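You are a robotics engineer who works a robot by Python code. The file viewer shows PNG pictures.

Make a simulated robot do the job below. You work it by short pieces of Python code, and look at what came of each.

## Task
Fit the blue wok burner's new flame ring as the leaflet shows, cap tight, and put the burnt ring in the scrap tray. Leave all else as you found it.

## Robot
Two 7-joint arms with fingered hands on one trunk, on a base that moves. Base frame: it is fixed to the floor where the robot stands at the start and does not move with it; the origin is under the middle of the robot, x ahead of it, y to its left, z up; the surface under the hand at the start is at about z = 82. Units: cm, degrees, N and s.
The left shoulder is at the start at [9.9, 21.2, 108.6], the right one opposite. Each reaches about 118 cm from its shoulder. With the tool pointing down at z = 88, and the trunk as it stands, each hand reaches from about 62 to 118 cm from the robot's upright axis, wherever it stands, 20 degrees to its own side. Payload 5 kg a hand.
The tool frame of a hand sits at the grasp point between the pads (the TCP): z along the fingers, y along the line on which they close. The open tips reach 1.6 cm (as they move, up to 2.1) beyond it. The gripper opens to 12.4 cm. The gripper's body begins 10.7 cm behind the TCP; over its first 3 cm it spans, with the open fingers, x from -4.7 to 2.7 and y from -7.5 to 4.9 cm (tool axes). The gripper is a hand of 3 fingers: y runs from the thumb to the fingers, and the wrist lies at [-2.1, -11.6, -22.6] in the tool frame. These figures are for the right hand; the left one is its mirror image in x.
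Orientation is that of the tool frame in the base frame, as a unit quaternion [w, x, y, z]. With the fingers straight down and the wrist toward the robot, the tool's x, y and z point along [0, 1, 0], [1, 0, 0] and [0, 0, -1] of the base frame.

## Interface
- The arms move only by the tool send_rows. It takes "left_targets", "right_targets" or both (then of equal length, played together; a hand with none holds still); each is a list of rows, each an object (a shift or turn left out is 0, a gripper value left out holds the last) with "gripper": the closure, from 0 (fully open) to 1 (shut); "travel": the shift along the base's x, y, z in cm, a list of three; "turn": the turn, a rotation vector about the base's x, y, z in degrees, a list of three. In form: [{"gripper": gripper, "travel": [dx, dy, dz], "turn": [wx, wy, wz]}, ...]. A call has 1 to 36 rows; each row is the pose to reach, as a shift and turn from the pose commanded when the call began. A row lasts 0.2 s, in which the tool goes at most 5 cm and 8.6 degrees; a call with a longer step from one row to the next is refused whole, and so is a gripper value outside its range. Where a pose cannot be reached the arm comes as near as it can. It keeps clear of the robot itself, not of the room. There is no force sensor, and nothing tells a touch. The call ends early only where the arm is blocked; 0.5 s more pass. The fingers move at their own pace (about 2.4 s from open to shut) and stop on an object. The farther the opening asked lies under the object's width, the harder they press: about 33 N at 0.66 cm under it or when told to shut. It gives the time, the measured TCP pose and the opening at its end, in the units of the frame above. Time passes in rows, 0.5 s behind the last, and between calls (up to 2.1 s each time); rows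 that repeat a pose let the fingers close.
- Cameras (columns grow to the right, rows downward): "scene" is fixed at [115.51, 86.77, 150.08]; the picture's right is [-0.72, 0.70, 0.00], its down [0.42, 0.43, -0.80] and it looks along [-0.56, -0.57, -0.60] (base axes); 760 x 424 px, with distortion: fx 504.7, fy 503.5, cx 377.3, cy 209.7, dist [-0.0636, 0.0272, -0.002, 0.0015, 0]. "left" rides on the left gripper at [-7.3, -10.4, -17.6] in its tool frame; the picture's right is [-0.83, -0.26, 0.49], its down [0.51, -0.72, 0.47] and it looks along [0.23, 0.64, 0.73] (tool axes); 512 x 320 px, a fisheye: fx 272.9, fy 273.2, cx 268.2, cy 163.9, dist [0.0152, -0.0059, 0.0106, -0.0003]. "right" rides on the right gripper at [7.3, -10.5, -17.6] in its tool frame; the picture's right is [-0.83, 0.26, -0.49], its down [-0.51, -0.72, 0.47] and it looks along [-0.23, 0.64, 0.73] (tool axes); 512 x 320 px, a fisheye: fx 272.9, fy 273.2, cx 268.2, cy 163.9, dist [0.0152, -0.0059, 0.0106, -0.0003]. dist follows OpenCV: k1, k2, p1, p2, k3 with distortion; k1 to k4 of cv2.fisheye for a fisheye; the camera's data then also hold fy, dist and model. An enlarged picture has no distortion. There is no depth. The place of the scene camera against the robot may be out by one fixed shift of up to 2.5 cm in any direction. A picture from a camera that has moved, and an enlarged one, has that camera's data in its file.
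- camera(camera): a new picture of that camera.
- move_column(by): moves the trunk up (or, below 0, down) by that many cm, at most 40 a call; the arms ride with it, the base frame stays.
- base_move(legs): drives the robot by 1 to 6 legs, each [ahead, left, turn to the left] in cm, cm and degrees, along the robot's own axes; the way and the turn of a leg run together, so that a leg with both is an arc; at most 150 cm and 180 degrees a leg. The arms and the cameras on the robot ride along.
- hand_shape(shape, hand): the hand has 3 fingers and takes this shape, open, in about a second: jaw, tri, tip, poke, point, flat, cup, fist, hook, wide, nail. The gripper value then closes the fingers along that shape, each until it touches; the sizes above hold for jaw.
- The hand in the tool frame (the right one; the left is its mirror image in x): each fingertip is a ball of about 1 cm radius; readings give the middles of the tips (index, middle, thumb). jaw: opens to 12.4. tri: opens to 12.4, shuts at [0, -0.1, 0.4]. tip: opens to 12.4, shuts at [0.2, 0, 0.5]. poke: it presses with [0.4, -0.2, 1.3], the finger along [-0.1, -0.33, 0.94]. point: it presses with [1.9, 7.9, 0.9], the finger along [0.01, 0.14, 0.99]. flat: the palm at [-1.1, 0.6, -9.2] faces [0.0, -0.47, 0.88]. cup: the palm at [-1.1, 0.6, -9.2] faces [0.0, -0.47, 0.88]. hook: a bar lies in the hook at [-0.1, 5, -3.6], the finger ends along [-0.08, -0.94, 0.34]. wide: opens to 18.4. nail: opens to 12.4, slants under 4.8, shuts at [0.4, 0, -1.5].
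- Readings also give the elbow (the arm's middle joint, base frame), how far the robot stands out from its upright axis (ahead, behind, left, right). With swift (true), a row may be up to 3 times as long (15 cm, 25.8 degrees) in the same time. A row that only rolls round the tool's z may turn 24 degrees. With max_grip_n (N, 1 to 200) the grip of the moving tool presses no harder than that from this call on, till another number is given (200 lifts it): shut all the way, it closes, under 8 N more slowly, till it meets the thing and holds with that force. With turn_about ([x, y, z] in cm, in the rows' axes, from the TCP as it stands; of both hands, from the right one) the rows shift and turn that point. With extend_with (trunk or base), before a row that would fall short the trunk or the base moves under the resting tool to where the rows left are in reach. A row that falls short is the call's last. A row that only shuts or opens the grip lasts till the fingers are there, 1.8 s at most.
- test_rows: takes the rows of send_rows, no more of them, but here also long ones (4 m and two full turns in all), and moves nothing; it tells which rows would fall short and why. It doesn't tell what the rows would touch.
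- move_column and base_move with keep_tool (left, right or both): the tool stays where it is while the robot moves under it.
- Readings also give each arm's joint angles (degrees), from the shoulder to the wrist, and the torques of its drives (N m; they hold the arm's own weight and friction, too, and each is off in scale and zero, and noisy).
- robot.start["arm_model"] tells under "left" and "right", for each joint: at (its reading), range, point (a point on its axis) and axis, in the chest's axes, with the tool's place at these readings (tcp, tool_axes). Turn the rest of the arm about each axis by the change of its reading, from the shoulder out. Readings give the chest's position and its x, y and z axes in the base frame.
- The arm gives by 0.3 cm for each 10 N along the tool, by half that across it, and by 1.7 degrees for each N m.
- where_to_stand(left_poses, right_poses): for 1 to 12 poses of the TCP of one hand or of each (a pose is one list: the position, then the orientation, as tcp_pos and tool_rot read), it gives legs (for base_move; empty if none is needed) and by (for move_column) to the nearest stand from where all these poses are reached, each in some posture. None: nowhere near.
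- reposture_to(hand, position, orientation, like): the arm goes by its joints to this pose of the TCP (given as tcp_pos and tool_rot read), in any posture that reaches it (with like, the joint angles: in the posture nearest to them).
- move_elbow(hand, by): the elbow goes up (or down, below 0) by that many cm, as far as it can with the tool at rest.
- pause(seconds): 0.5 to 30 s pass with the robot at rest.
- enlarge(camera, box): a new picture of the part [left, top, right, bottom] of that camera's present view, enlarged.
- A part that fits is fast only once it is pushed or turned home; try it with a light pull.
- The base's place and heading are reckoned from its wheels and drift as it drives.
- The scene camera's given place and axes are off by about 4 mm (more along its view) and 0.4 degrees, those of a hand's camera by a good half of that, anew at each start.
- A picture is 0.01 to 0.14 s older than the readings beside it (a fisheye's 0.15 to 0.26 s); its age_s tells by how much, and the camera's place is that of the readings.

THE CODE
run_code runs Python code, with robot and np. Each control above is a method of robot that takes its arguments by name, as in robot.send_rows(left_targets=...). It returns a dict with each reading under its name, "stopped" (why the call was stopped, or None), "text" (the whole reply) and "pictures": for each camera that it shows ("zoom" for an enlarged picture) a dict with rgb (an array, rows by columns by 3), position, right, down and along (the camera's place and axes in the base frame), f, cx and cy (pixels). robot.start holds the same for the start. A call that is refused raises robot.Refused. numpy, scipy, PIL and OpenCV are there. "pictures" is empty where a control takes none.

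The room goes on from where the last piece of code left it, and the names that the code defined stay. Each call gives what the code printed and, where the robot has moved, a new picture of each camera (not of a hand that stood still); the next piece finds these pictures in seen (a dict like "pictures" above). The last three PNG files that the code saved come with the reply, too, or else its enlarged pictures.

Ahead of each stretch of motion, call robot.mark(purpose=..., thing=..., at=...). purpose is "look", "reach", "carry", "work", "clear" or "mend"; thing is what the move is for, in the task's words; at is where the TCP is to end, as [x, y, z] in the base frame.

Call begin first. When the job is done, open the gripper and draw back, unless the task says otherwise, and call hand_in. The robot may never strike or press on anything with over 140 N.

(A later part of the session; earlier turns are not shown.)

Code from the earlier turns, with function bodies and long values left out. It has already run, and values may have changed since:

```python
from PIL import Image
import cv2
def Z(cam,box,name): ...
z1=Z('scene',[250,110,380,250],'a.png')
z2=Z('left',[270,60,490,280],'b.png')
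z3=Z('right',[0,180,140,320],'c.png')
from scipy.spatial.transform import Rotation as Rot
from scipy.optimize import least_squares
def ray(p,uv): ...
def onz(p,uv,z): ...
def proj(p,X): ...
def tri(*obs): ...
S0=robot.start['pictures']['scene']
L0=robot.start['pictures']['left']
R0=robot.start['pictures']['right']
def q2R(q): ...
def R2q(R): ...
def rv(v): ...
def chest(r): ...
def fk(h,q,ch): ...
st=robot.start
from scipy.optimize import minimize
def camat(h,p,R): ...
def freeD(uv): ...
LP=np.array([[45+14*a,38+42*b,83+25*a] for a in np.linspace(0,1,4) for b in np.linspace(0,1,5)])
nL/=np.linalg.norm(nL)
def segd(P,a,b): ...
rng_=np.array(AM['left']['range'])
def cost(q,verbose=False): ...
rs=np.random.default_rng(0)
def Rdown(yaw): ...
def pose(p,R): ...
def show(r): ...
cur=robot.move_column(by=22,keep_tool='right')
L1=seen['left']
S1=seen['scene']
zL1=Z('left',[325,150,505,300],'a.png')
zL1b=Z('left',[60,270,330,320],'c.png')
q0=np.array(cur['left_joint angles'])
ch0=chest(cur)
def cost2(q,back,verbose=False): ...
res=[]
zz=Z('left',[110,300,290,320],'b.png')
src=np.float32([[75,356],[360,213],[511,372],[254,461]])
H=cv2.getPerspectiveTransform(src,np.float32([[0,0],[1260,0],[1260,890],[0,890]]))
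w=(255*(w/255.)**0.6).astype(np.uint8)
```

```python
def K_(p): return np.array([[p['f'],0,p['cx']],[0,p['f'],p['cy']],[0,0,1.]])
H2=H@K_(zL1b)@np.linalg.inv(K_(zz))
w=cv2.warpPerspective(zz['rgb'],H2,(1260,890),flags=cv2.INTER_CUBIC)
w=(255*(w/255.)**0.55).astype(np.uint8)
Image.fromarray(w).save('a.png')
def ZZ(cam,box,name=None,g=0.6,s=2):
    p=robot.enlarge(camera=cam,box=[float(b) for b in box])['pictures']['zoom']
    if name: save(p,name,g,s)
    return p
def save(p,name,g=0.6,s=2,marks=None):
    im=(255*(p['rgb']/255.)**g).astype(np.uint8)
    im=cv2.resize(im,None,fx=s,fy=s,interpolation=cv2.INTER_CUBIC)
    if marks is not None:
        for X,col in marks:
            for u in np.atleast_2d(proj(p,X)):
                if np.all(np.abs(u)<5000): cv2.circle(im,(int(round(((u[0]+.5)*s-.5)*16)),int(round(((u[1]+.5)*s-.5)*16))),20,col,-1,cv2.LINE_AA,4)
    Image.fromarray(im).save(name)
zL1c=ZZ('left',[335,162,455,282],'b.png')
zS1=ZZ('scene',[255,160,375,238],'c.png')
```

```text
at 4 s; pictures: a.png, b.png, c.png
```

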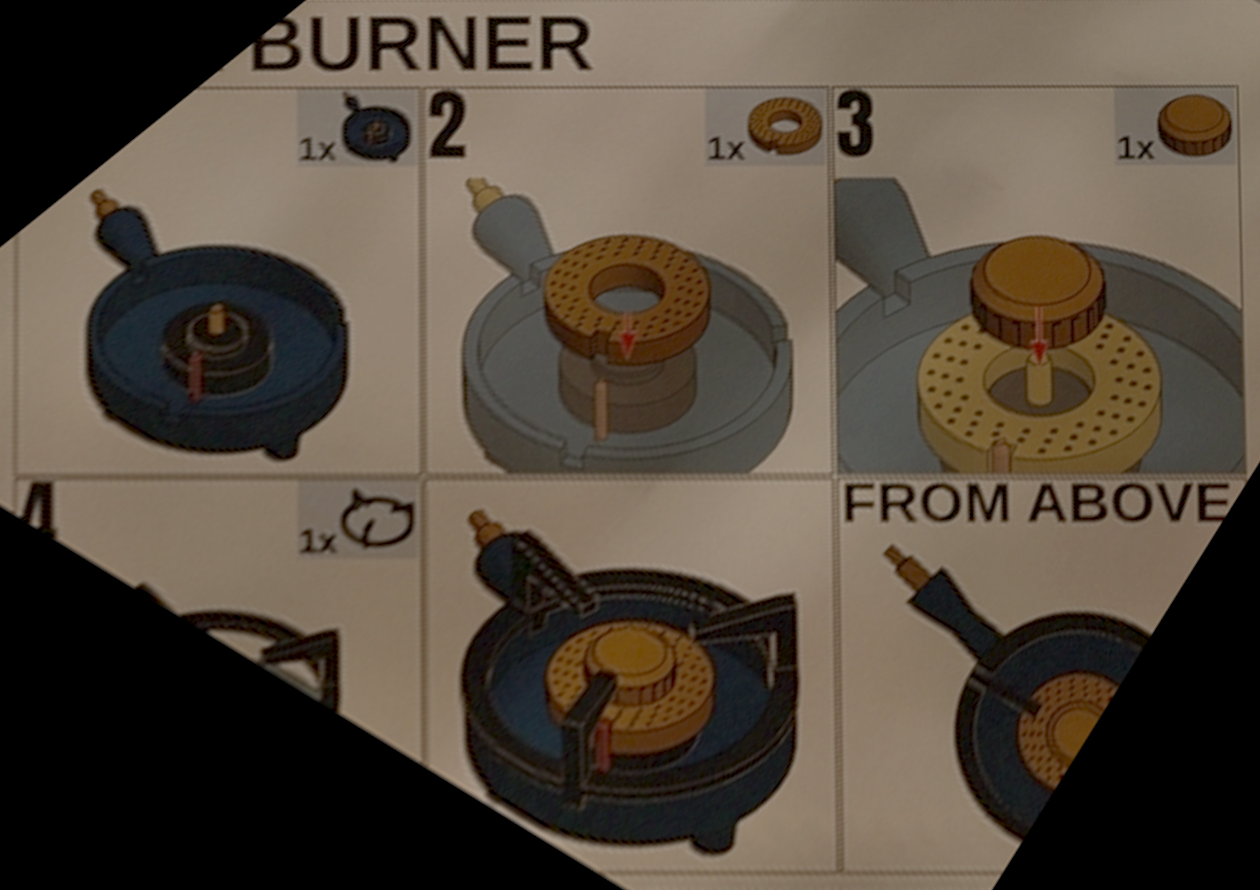

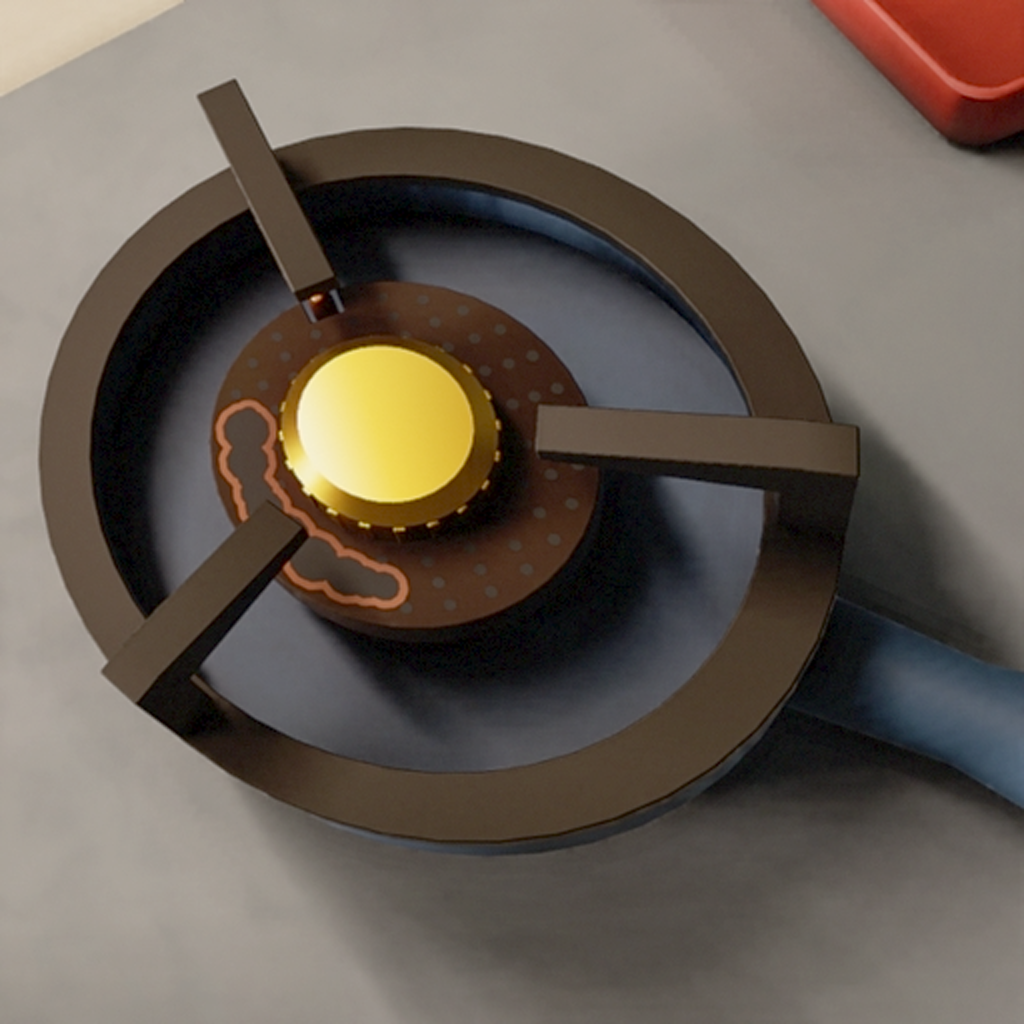

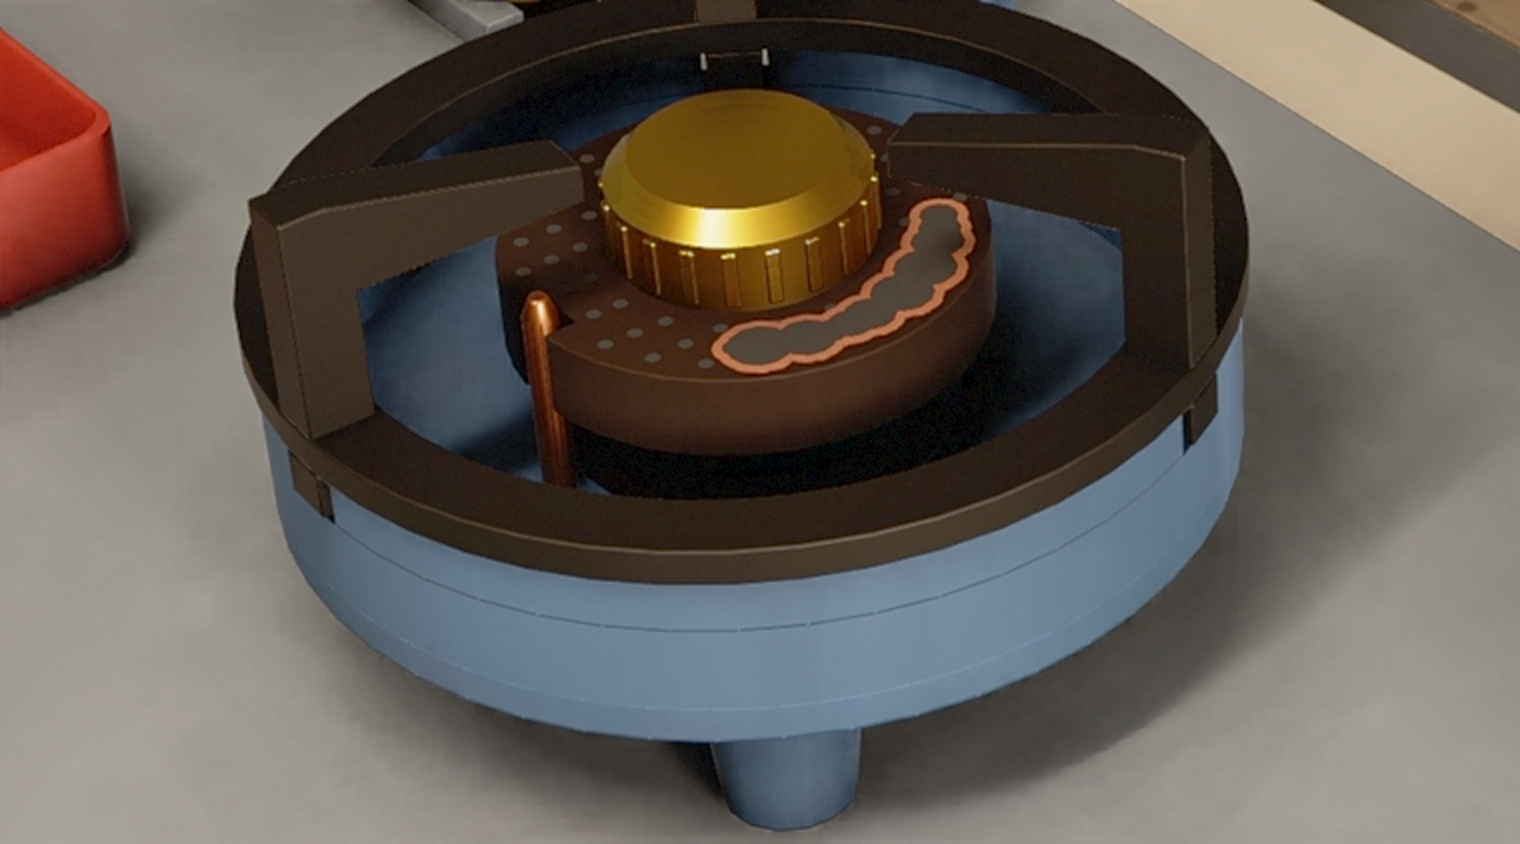

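```python
save(z2,'a.png')
zR1=ZZ('right',[0,0,70,170],'b.png')
zR1b=ZZ('right',[0,195,110,305],'c.png')
```

```text
at 4 s; pictures: a.png, b.png, c.png
```

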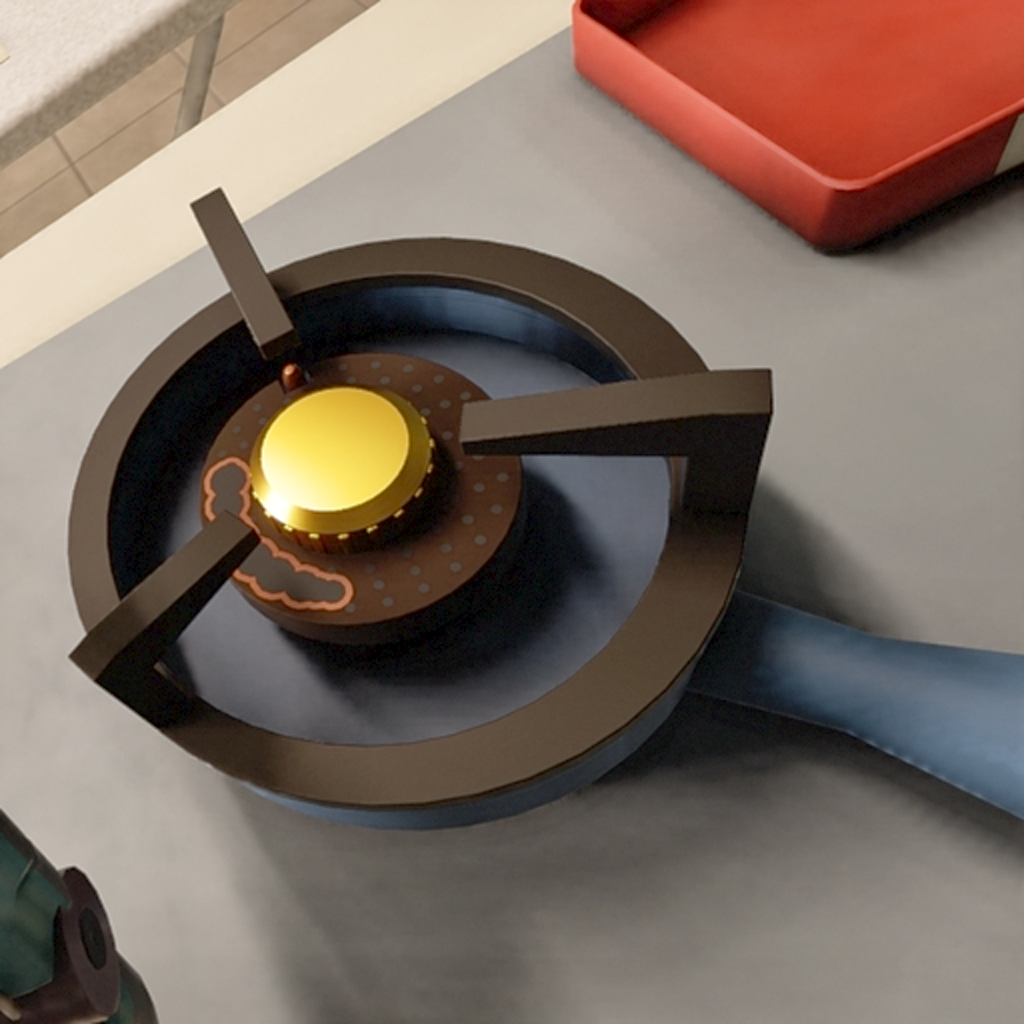

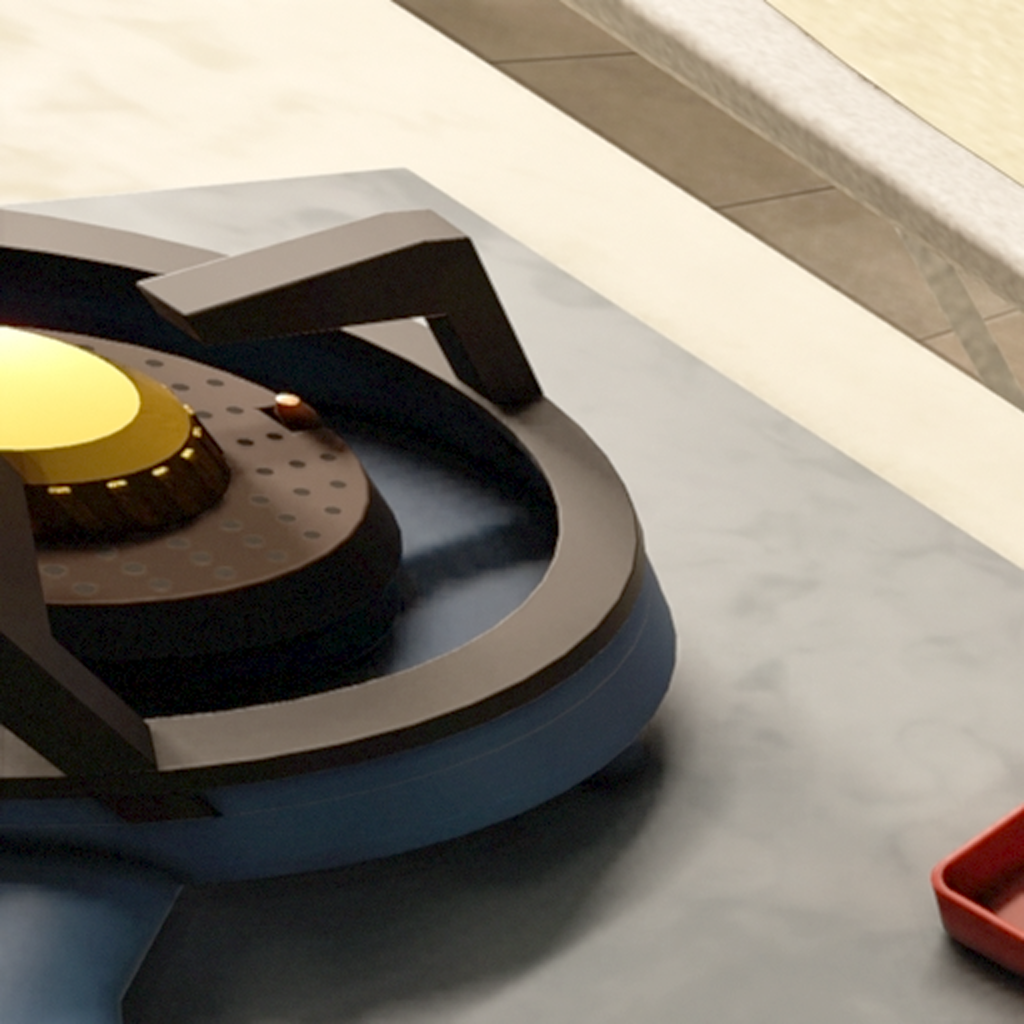

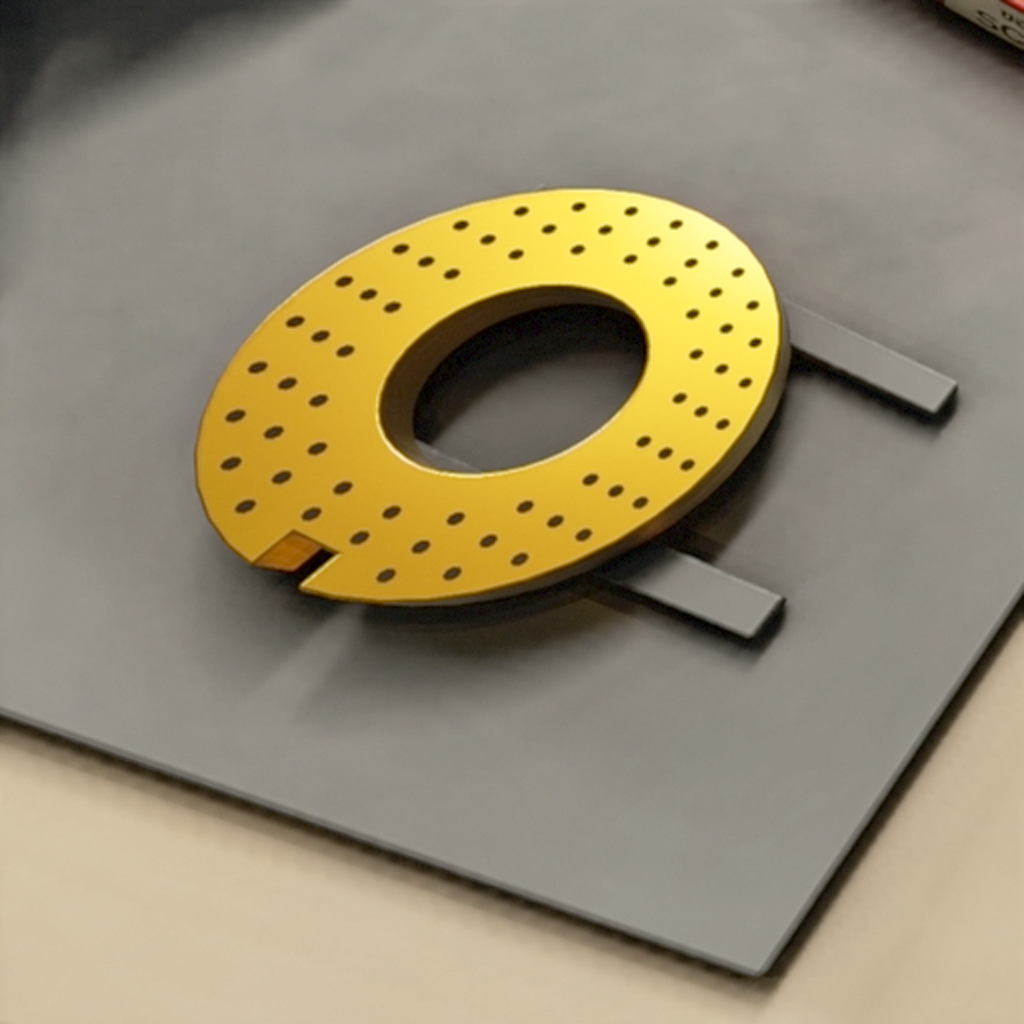

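```python
zS2=ZZ('scene',[250,120,350,175],'a.png')
zL1d=ZZ('left',[430,190,512,290],'b.png')
zS3=ZZ('scene',[145,130,450,320],'c.png')
```

```text
at 4 s; pictures: a.png, b.png, c.png
```

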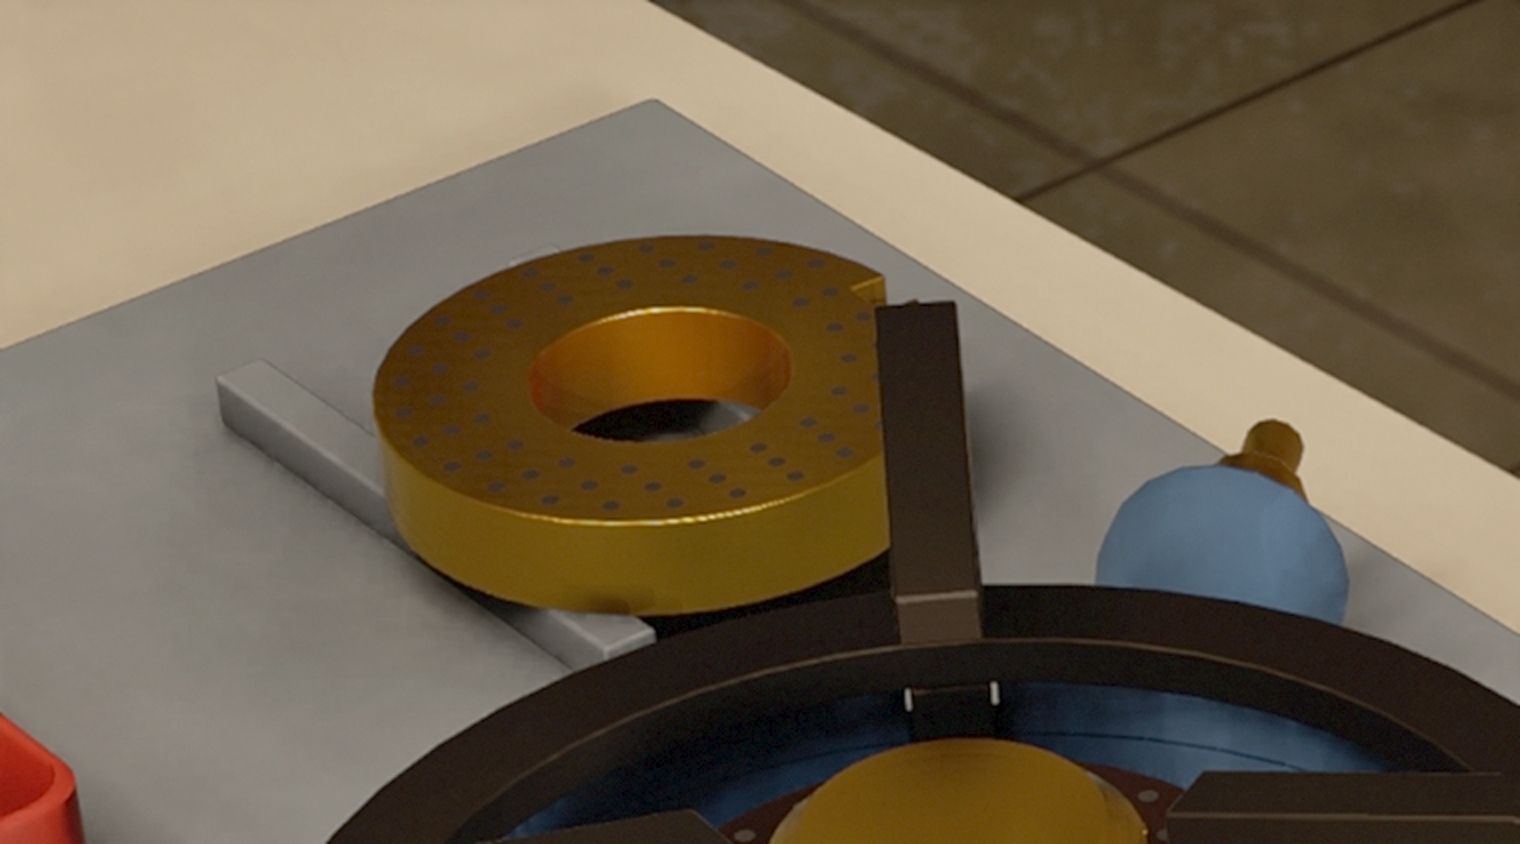

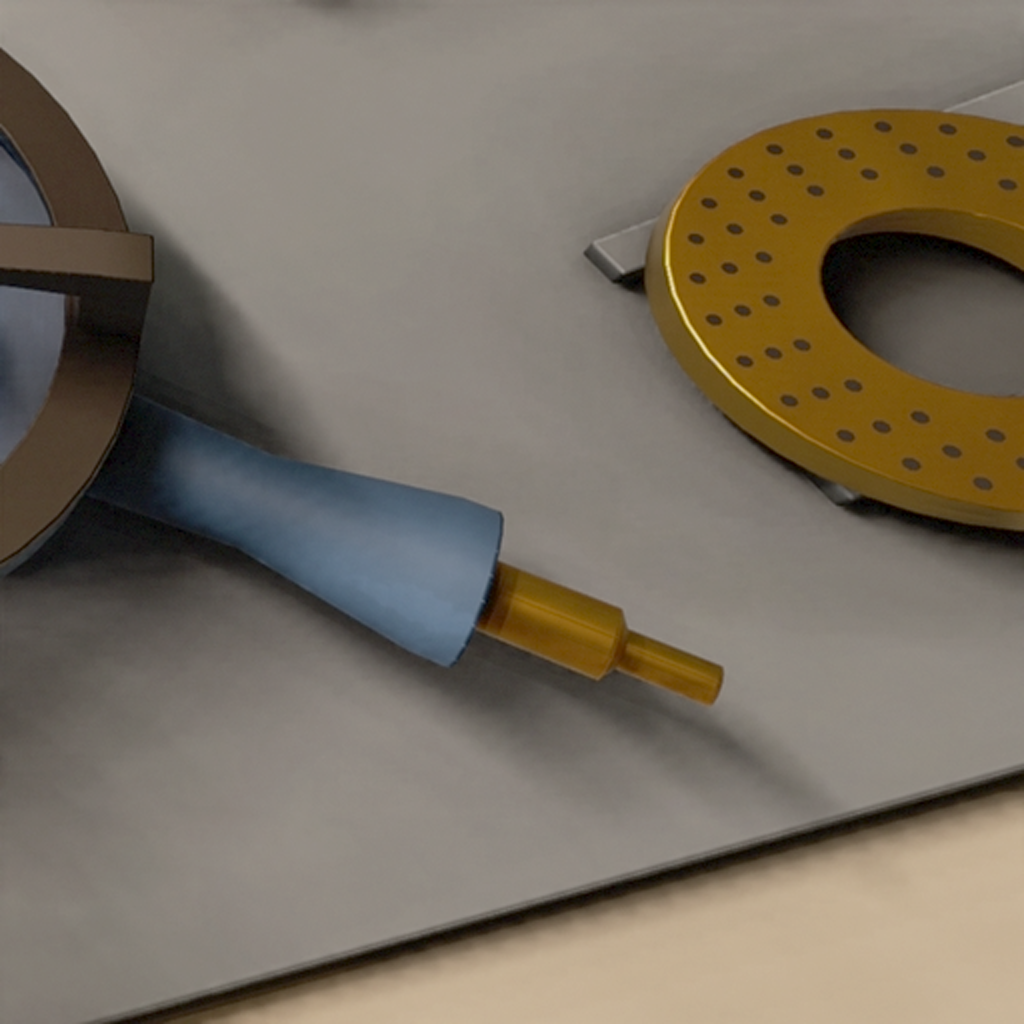

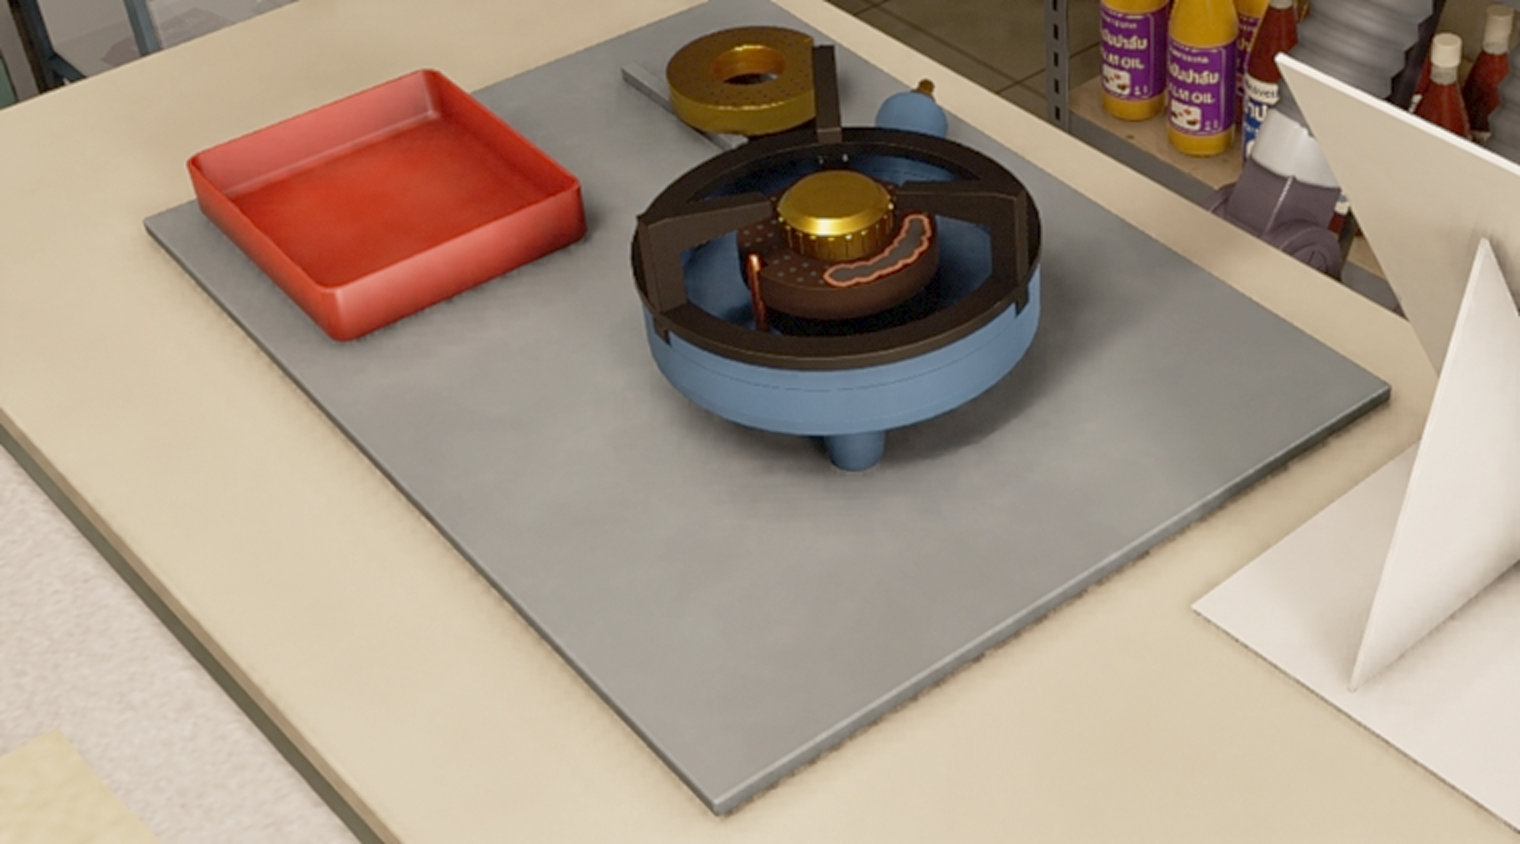

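```python
def d2(uv,s=2): return (np.array(uv,float)+.5)/s-.5
for p in (z1,zS1,zS2,zS3,S0,S1): p['cam']='scene'
for p in (z2,zL1,zL1b,zL1c,zL1d,L0,L1): p['cam']='left'
for p in (z3,zR1,zR1b,R0): p['cam']='right'
OBS={
'A1':[(z2,(191,205)),(zL1c,(198,96)),(zR1,(431,210)),(zS1,(277,228))],
'A2':[(z2,(219,188)),(zL1c,(235,79)),(zR1,(470,237)),(zS1,(249,203))],
'A3':[(z2,(259,347)),(zL1c,(296,293)),(zR1,(137,283)),(zS1,(579,166))],
'A4':[(z2,(293,329)),(zL1c,(334,276)),(zR1,(185,316)),(zS1,(552,141))],
'B1':[(z2,(771,369)),(zL1c,(859,426)),(zS2,(876,307))],
'B2':[(z2,(772,412)),(zL1c,(858,476)),(zS2,(956,302))],
'B3':[(z2,(464,404)),(zL1c,(539,405)),(zS2,(896,598))],
'B4':[(z2,(462,444)),(zL1c,(537,450)),(zS2,(977,594))],
'C1':[(z2,(70,657)),(zL1c,(102,671)),(zS1,(1184,156))],
'C2':[(z2,(95,681)),(zL1c,(136,703)),(zS1,(1208,130))],
'C3':[(z2,(226,511)),(zL1c,(270,500)),(zS1,(890,141))],
'C4':[(z2,(255,532)),(zL1c,(304,528)),(zS1,(914,113))],
'pin':[(z2,(291,368)),(zR1,(285,398)),(zS1,(538,294))],
'mFL':[(zR1,(406,168)),(zS3,(718,803))],
'mNR':[(zR1b,(762,973)),(zS2,(654,99))],
'mNL':[(zS3,(1389,387)),(zL1,(100.5,992))],
's1':[(zR1b,(958,384)),(zS2,(218,380))],
's2':[(zR1b,(934,413)),(zS2,(262,359))],
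'n1':[(zR1b,(301,588)),(zS2,(884,276))],
'n2':[(zR1b,(338,553)),(zS2,(851,288))],
}
CORR={k:np.zeros(6) for k in('scene','left','right')}
def cc(p,C=None):
    C=C or CORR;c=C[p['cam']];A=np.array([p['right'],p['down'],p['along']],float).T
    U,_,Vt=np.linalg.svd(A);A=U@Vt
    q=dict(p);q['position']=np.array(p['position'])+A@c[:3];A=A@rv(c[3:])
    q['right'],q['down'],q['along']=A.T;return q
def BA(OBS,verbose=True):
    names=list(OBS)
    X0=np.array([tri(*[(cc(p),d2(u)) for p,u in OBS[n]])[0] for n in names])
    def un(x): return {k:x[6*i:6*i+6] for i,k in enumerate(('scene','left','right'))},x[18:].reshape(-1,3)
    def f(x):
        C,X=un(x);r=[]
        for n,P in zip(names,X):
            for p,u in OBS[n]:
                q=cc(p,C);d=ray(q,d2(u));v=P-q['position']
                r+=list(np.cross(d,v)/0.04)
        r+=list(C['scene']/[1.5,1.5,1.5,.3,.3,.3])+list(C['left']/[.15,.15,.2,.15,.15,.15])+list(C['right']/[.15,.15,.2,.15,.15,.15])
        return np.array(r)
    s=least_squares(f,np.r_[CORR['scene'],CORR['left'],CORR['right'],X0.ravel()],loss='soft_l1')
    C,X=un(s.x)
    if verbose:
        print(C)
        for n,P in zip(names,X): print(n,P,np.array([np.linalg.norm(np.cross(ray(cc(p,C),d2(u)),P-cc(p,C)['position'])) for p,u in OBS[n]]))
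    return C,dict(zip(names,X))
CORR,PT=BA(OBS)
```

```text
{'scene': array([-1.93, -0.01, -0.37, -0.09,  0.09,  0.24]), 'left': array([-0.01, -0.06, -0.11, -0.15,  0.04,  0.1 ]), 'right': array([-0.09,  0.03,  0.06, -0.04, -0.12, -0.14])}
A1 [75.26 13.45 95.9 ] [0.01 0.04 0.01 0.03]
A2 [75.16 12.38 95.9 ] [0.02 0.03 0.01 0.01]
A3 [69.18 14.18 94.76] [0.04 0.04 0.01 0.03]
A4 [69.07 13.09 94.76] [0.03 0.02 0.03 0.03]
B1 [60.15  5.88 95.97] [0.02 0.02 0.  ]
B2 [59.26  6.57 95.99] [0.02 0.02 0.02]
B3 [63.81 10.82 94.79] [0.01 0.02 0.01]
B4 [62.88 11.47 94.73] [0.05 0.02 0.03]
C1 [62.18 23.2  95.94] [0.01 0.02 0.02]
C2 [61.21 22.79 95.88] [0.01 0.01 0.01]
C3 [64.55 17.57 94.76] [0.02 0.04 0.02]
C4 [63.57 17.16 94.73] [0.05 0.02 0.03]
pin [70.   13.5  91.94] [0.01 0.02 0.01]
mFL [87.33 32.57 83.2 ] [0.02 0.02]
mNR [ 45.14 -21.53  83.49] [0.02 0.02]
mNL [47.62 34.09 83.13] [0.01 0.01]
s1 [ 57.66 -17.14  84.38] [0. 0.]
s2 [ 56.75 -17.1   84.45] [0.01 0.01]
n1 [49.18 -9.14 86.25] [0.01 0.01]
n2 [49.89 -9.16 86.29] [0. 0.]
at 4 s; pictures: none, as the robot has not moved
```

```python
def fitc(obs,z0,zfix=None):
    P=np.vstack([onz(cc(p),d2(u),z0) for p,u in obs]);c=P.mean(0)
    def f(x):
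        z=zfix if zfix is not None else x[2]
        P=np.vstack([onz(cc(p),d2(u),z) for p,u in obs]);return np.hypot(P[:,0]-x[0],P[:,1]-x[1])-x[3]
    s=least_squares(f,[c[0],c[1],z0,np.hypot(*(P-c)[:,:2].T).mean()])
    return np.r_[s.x,np.abs(s.fun).max()]
print('sup out',fitc([(zL1c,[(410,127),(600,170),(760,295),(40,450),(70,320),(160,212),(480,841),(680,795),(300,812)]),(z2,[(450,237),(600,275),(69,540),(130,378),(390,806),(600,745)]),(zS1,[(700,551),(480,520),(1000,505),(235,300),(1248,240)]),(zR1,[(636,520),(600,620),(400,737)])],91))
print('sup in',fitc([(zL1c,[(400,176),(600,228),(700,315),(91,440),(130,305),(450,772),(650,728),(300,745)]),(z2,[(420,276),(560,312),(108,540),(380,745),(560,688)]),(zS1,[(720,499),(480,470),(1000,445),(740,17)]),(zR1,[(558,520),(500,622),(300,698)])],91))
print('old top',fitc([(zL1c,[(390,281),(520,320),(211,440),(240,345),(420,629),(560,575),(600,490)]),(z2,[(380,353),(201,490),(350,624),(480,570),(523,480)]),(zS1,[(720,380),(620,368),(880,345),(495,255),(990,225)]),(zR1,[(369,490),(300,567),(100,604),(200,360)])],91))
print('cap top',fitc([(zL1c,[(380,346),(297,420),(474,428),(390,502)]),(z2,[(340,387),(260,455),(409,440),(330,511)]),(zS1,[(735,208),(626,155),(848,145),(740,89)]),(zR1,[(139,400),(20,450),(80,345)])],93.5))
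print('cap shoulder',fitc([(zL1c,[(380,337),(281,425),(497,435),(395,527)]),(z2,[(251,470),(432,450),(330,532)]),(zS1,[(735,248),(603,185),(874,175)]),(zR1,[(191,420),(60,484)])],93))
print('new top',fitc([(zR1b,[(580,189),(720,222),(781,320),(700,490),(420,601),(196,460),(250,335),(400,232)]),(zS2,[(680,236),(374,400),(620,522),(450,295),(800,497)]),(zL1d,[(880,109),(664,255),(760,395),(720,155),(950,492)])],86.3))
print('new hole',fitc([(zR1b,[(560,285),(649,350),(470,475),(379,415),(580,440)]),(zS2,[(680,309),(528,380),(650,441),(791,365)]),(zL1d,[(920,210),(822,270),(900,370),(1000,395)])],86.3))
print('notch',onz(cc(zR1b),d2([(301,588),(338,553),(297,530),(251,563)]),86.27))
print('oldnotch',onz(cc(zS1),d2([(549,336),(575,320)]),91.3),onz(cc(zL1c),d2([(300,303),(311,322),(344,311),(337,288)]),91.3))
def vert(p,uv,xy):
    q=cc(p);d=ray(q,d2(uv));o=q['position'];t=(np.array(xy)-o[:2])@d[:2]/(d[:2]@d[:2]);return o+t*d
def cyl(p,uv,c,r):
    q=cc(p);d=ray(q,d2(uv));o=q['position'];e=o[:2]-c[:2];a=d[:2]@d[:2];b=e@d[:2];t=(-b-np.sqrt(b*b-a*(e@e-r*r)))/a;return o+t*d
```

```text
sup out [65.48 14.04 91.09  9.78  0.19]
sup in [65.47 14.09 91.15  8.26  0.2 ]
old top [65.51 14.03 91.4   4.8   0.09]
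cap top [65.52 14.05 93.42  2.12  0.06]
cap shoulder [65.52 14.04 92.85  2.59  0.07]
new top [53.96 -9.16 86.23  4.8   0.13]
new hole [53.97 -9.08 86.28  2.22  0.06]
notch [[49.17 -9.14 86.27]
 [49.88 -9.15 86.27]
 [50.02 -8.22 86.27]
 [49.3  -8.08 86.27]]
oldnotch [[70.2  13.99 91.3 ]
 [69.53 13.91 91.3 ]] [[70.28 14.03 91.3 ]
 [69.63 14.07 91.3 ]
 [69.49 13.14 91.3 ]
 [70.18 12.95 91.3 ]]
at 4 s; pictures: none, as the robot has not moved
```

```python
BC=np.array([65.51,14.04]);NC=np.array([53.96,-9.12])
print('old bottom',cyl(zS1,(740,455),BC,4.8),'top',cyl(zS1,(730,380),BC,4.8))
print('cap bottom',cyl(zS1,(735,311),BC,2.6),'shoulder',cyl(zS1,(735,248),BC,2.6))
print('sup top/bot',cyl(zS1,(720,551),BC,9.8),cyl(zS1,(720,584),BC,9.8))
for r in (9.5,9.6,9.8): print('body',r,cyl(zS1,(720,631),BC,r),cyl(zS1,(720,710),BC,r),cyl(zS1,(720,741),BC,r))
print('lug',cyl(zS1,(290,450),BC,9.7),cyl(zS1,(322,480),BC,9.7),cyl(zS1,(328,515),BC,9.7),cyl(zS1,(334,519),BC,9.7),cyl(zS1,(296,490),BC,9.7))
print('lugB',cyl(zR1,(95,797),BC,9.7),cyl(zR1,(132,822),BC,9.7),cyl(zR1,(218,815),BC,9.7),cyl(zR1,(195,793),BC,9.7))
print('new bottom',cyl(zS2,(630,615),NC,4.8),cyl(zS2,(620,522),NC,4.8))
print('post',cyl(zS1,(373,412),BC,8.2),cyl(zS1,(358,290),BC,8.2),cyl(zS1,(584,203),BC,3.7))
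print('nozzle',tri((cc(zL1d),d2((718,684))),(cc(zS2),d2((1275,440)))))
print('bell end',tri((cc(zL1d),d2((478,588))),(cc(zS2),d2((1223,585)))))
for z in(85.5,86,86.5): print(z,onz(cc(zL1d),d2([(502,513),(452,666),(275,455),(240,549),(135,392),(88,493)]),z))
print('foot',onz(cc(zS1),d2((790,828)),83.2))
print('tray top',tri((cc(zS3),d2((578,183))),(cc(z2),d2((848,187)))))
print(onz(cc(zS3),d2([(578,183),(330,290),(188,158),(430,70)]),86.5))
print('mat',onz(cc(zS3),d2([(146,219),(718,803),(1389,387)]),83.25))
print('table',onz(cc(S1),[[82,173],[262,103],[676,330],[308,423]],82.4))
print('stand',onz(cc(zS3),d2([(1193,608),(1355,690)]),82.6),tri((cc(zS3),d2((1280,58))),(cc(zL1b),(360,213))),tri((cc(S1),(672,263)),(cc(zL1b),(75,356))))
print(onz(cc(zL1b),[[511,372],[254,461]],82.6))
```

```text
old bottom [68.69 17.63 89.63] top [68.73 17.6  91.37]
cap bottom [67.28 15.95 91.41] shoulder [67.19 16.02 92.85]
sup top/bot [72.   21.38 91.16] [72.05 21.34 90.41]
body 9.5 [71.94 21.03 89.1 ] [72.05 20.93 87.25] [72.09 20.89 86.51]
body 9.6 [72.   21.12 89.18] [72.11 21.01 87.33] [72.15 20.97 86.59]
body 9.8 [72.11 21.28 89.33] [72.22 21.18 87.49] [72.27 21.14 86.75]
lug [75.03 12.2  90.19] [75.19 13.46 90.24] [75.19 13.48 89.44] [75.2  13.69 89.46] [75.03 12.18 89.24]
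lugB [59.22  6.65 90.34] [59.27  6.62 89.37] [60.21  5.92 89.36] [60.23  5.9  90.22]
new bottom [57.36 -5.74 84.49] [57.35 -5.72 86.26]
post [73.65 13.03 90.79] [73.66 13.17 93.64] [69.21 14.19 93.95]
nozzle (array([49.04,  1.01, 87.17]), [np.float64(0.011714523471322284), np.float64(0.011714523471317682)])
bell end (array([52.17,  3.37, 86.78]), [np.float64(0.0026339190816994083), np.float64(0.0026339190817042386)])
85.5 [[53.45  1.44 85.5 ]
 [50.98  4.7  85.5 ]
 [56.41  4.68 85.5 ]
 [54.77  6.87 85.5 ]
 [59.06  6.45 85.5 ]
 [57.25  9.1  85.5 ]]
86 [[53.42  1.58 86.  ]
 [50.97  4.81 86.  ]
 [56.35  4.79 86.  ]
 [54.72  6.96 86.  ]
 [58.98  6.54 86.  ]
 [57.19  9.17 86.  ]]
86.5 [[53.39  1.72 86.5 ]
 [50.96  4.92 86.5 ]
 [56.29  4.9  86.5 ]
 [54.68  7.05 86.5 ]
 [58.9   6.64 86.5 ]
 [57.12  9.24 86.5 ]]
foot [70.45 20.53 83.2 ]
tray top (array([68.65, -4.37, 86.98]), [np.float64(0.07720229503577092), np.float64(0.07720229503577203)])
[[ 68.27  -5.17  86.5 ]
 [ 82.6   -5.55  86.5 ]
 [ 81.94 -22.25  86.5 ]
 [ 67.59 -21.41  86.5 ]]
mat [[ 84.68 -23.43  83.25]
 [ 87.33  32.62  83.25]
 [ 47.76  34.18  83.25]]
table [[ 96.81 -41.39  82.4 ]
 [ 41.49 -42.5   82.4 ]
 [ 42.26  82.33  82.4 ]
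 [ 97.39  51.13  82.4 ]]
stand [[65.42 37.75 82.6 ]
 [64.14 46.02 82.6 ]] (array([ 61.07,  37.55, 108.47]), [np.float64(0.03631533633020698), np.float64(0.03631533633021407)]) (array([ 60.69,  79.32, 108.47]), [np.float64(0.005614181302721418), np.float64(0.00561418130272367)])
[[45.97 38.13 82.6 ]
 [45.54 79.03 82.6 ]]
at 4 s; pictures: none, as the robot has not moved
```

```python
zS4=ZZ('scene',[140,0,260,80],'a.png')
zR2=ZZ('right',[70,130,330,320],'b.png')
zS5=ZZ('scene',[290,0,410,70],'c.png')
```

```text
at 4 s; pictures: a.png, b.png, c.png
```

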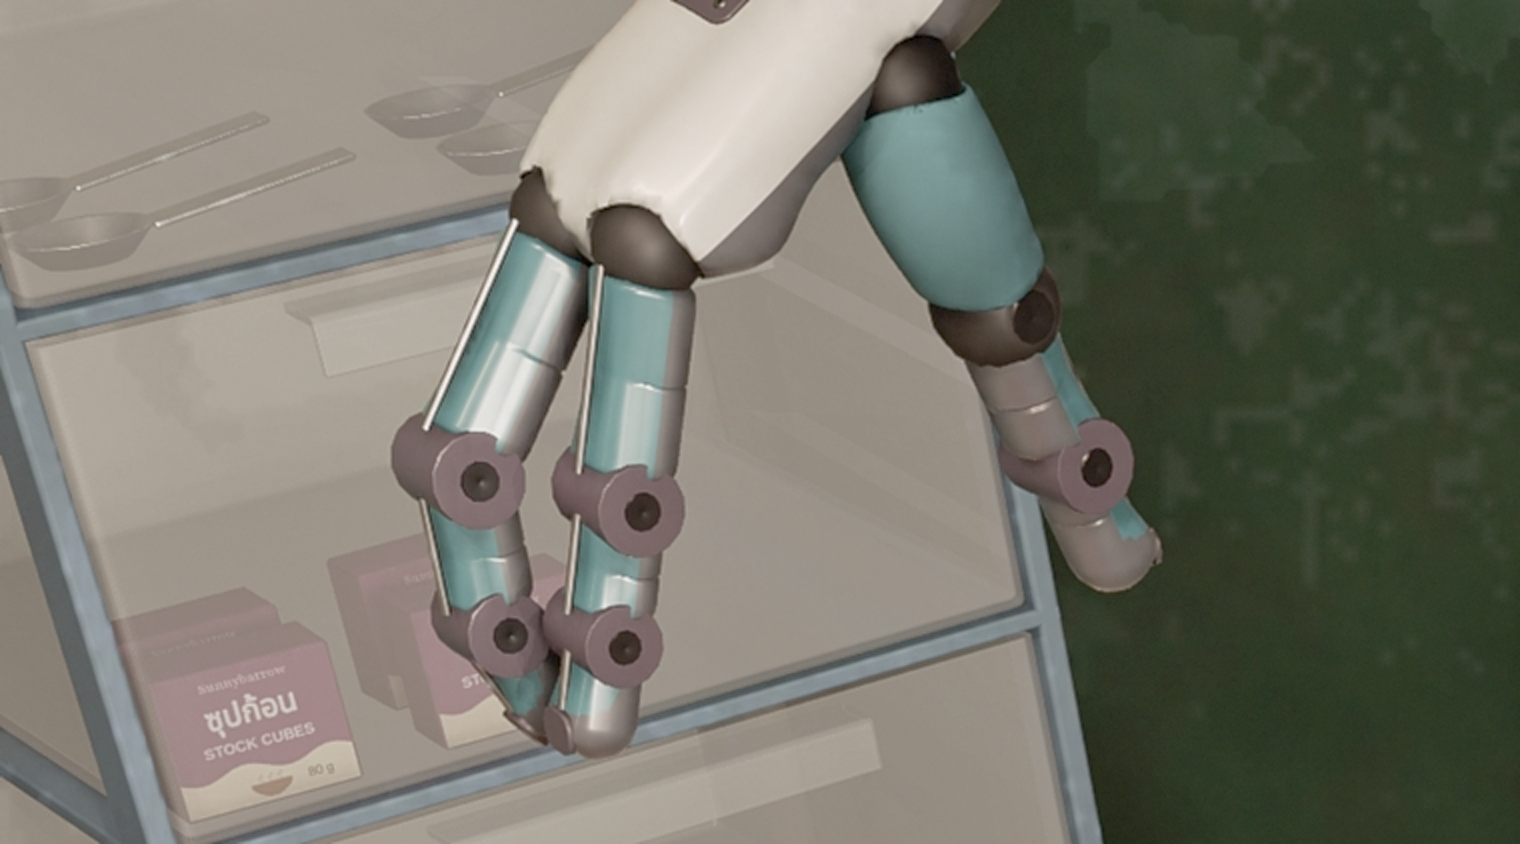

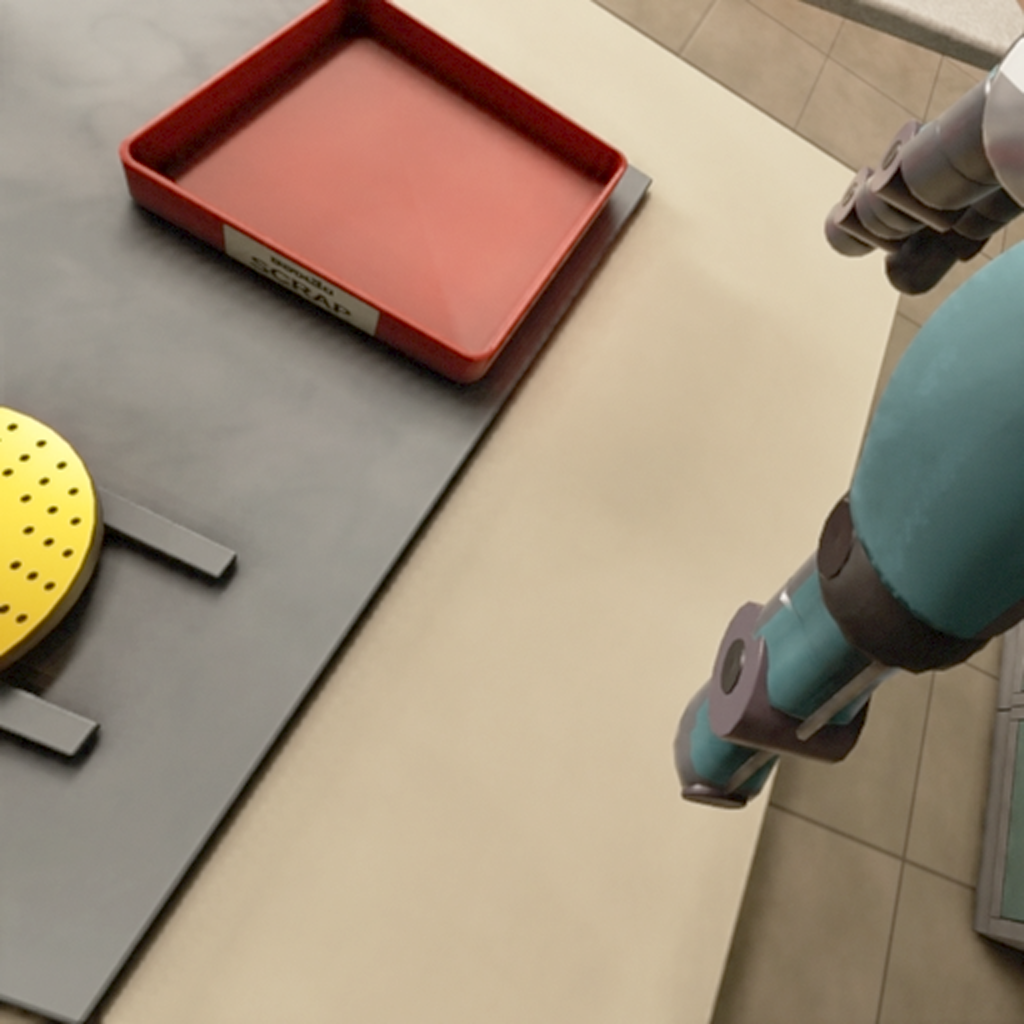

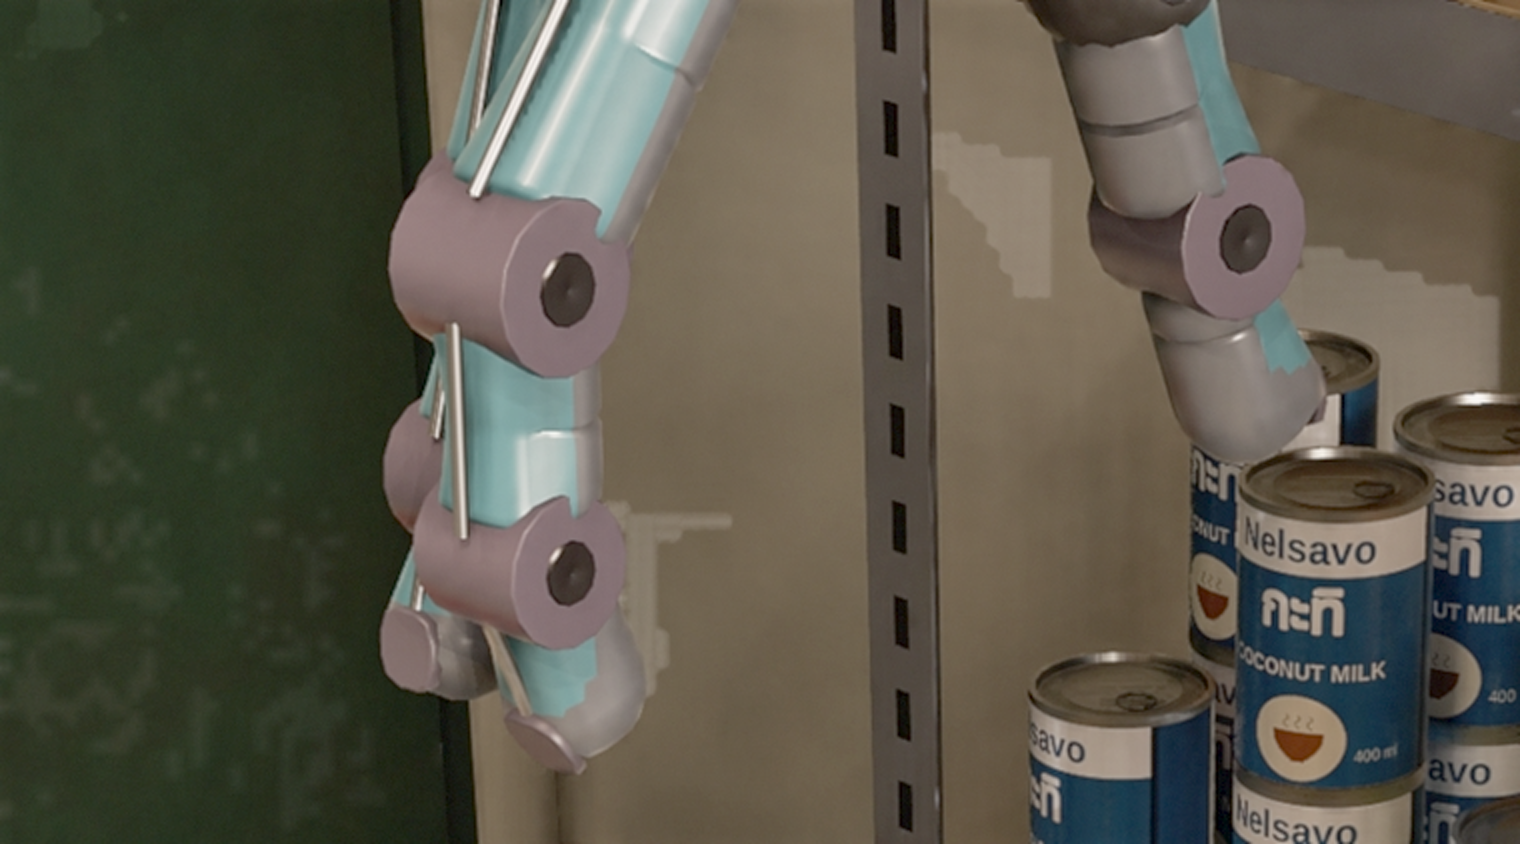

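```python
print('edge',onz(cc(zR2),d2([(900,295),(770,805),(712,1023)]),82.5),'mat',onz(cc(zR2),d2([(650,182),(400,560),(82,1020)]),83.35))
print('tray',onz(cc(zR2),d2([(121,152),(480,362),(627,162)]),87))
cur=robot.camera(camera='scene') if False else cur
def tr(h,poses):
    p0=np.array(cur[h+'_tcp_pos']);R0_=q2R(cur[h+'_tool_rot'])
    rows=[dict(travel=(np.array(p)-p0).tolist(),turn=Rot.from_matrix(R@R0_.T).as_rotvec(degrees=True).tolist()) for p,R in poses]
    r=robot.test_rows(**{h+'_targets':rows});return r
r=tr('left',[([65.5,14,100],Rdown(0))]+[([65.5,14,92.6],Rdown(a)) for a in range(0,181,15)]);print(r['text']);print(r.keys())
r=tr('left',[([65.5,14,100],Rdown(0))]+[([65.5,14,92.6],Rdown(-a)) for a in range(0,241,15)]);print(r['text'])
r=tr('right',[([65.5,14,100],Rdown(0))]+[([65.5,14,92.6],Rdown(a)) for a in range(0,241,15)]);print(r['text'])
r=tr('right',[([65.5,14,100],Rdown(0))]+[([65.5,14,92.6],Rdown(-a)) for a in range(0,181,15)]);print(r['text'])
r=tr('right',[([54,-9,100],Rdown(0))]+[([54,-9,85.8],Rdown(-a)) for a in range(0,181,15)]);print(r['text'])
```

```text
Traceback (most recent call last):
  File "code19", line 2, in <module>
    print('edge',onz(cc(zR2),d2([(900,295),(770,805),(712,1023)]),82.5),'mat',onz(cc(zR2),d2([(650,182),(400,560),(82,1020)]),83.35))
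                     ~~^^^^^
  File "code15", line 30, in cc
    C=C or CORR;c=C[p['cam']];A=np.array([p['right'],p['down'],p['along']],float).T
                    ~^^^^^^^
KeyError: 'cam'
at 4 s; pictures: none, as the robot has not moved
```

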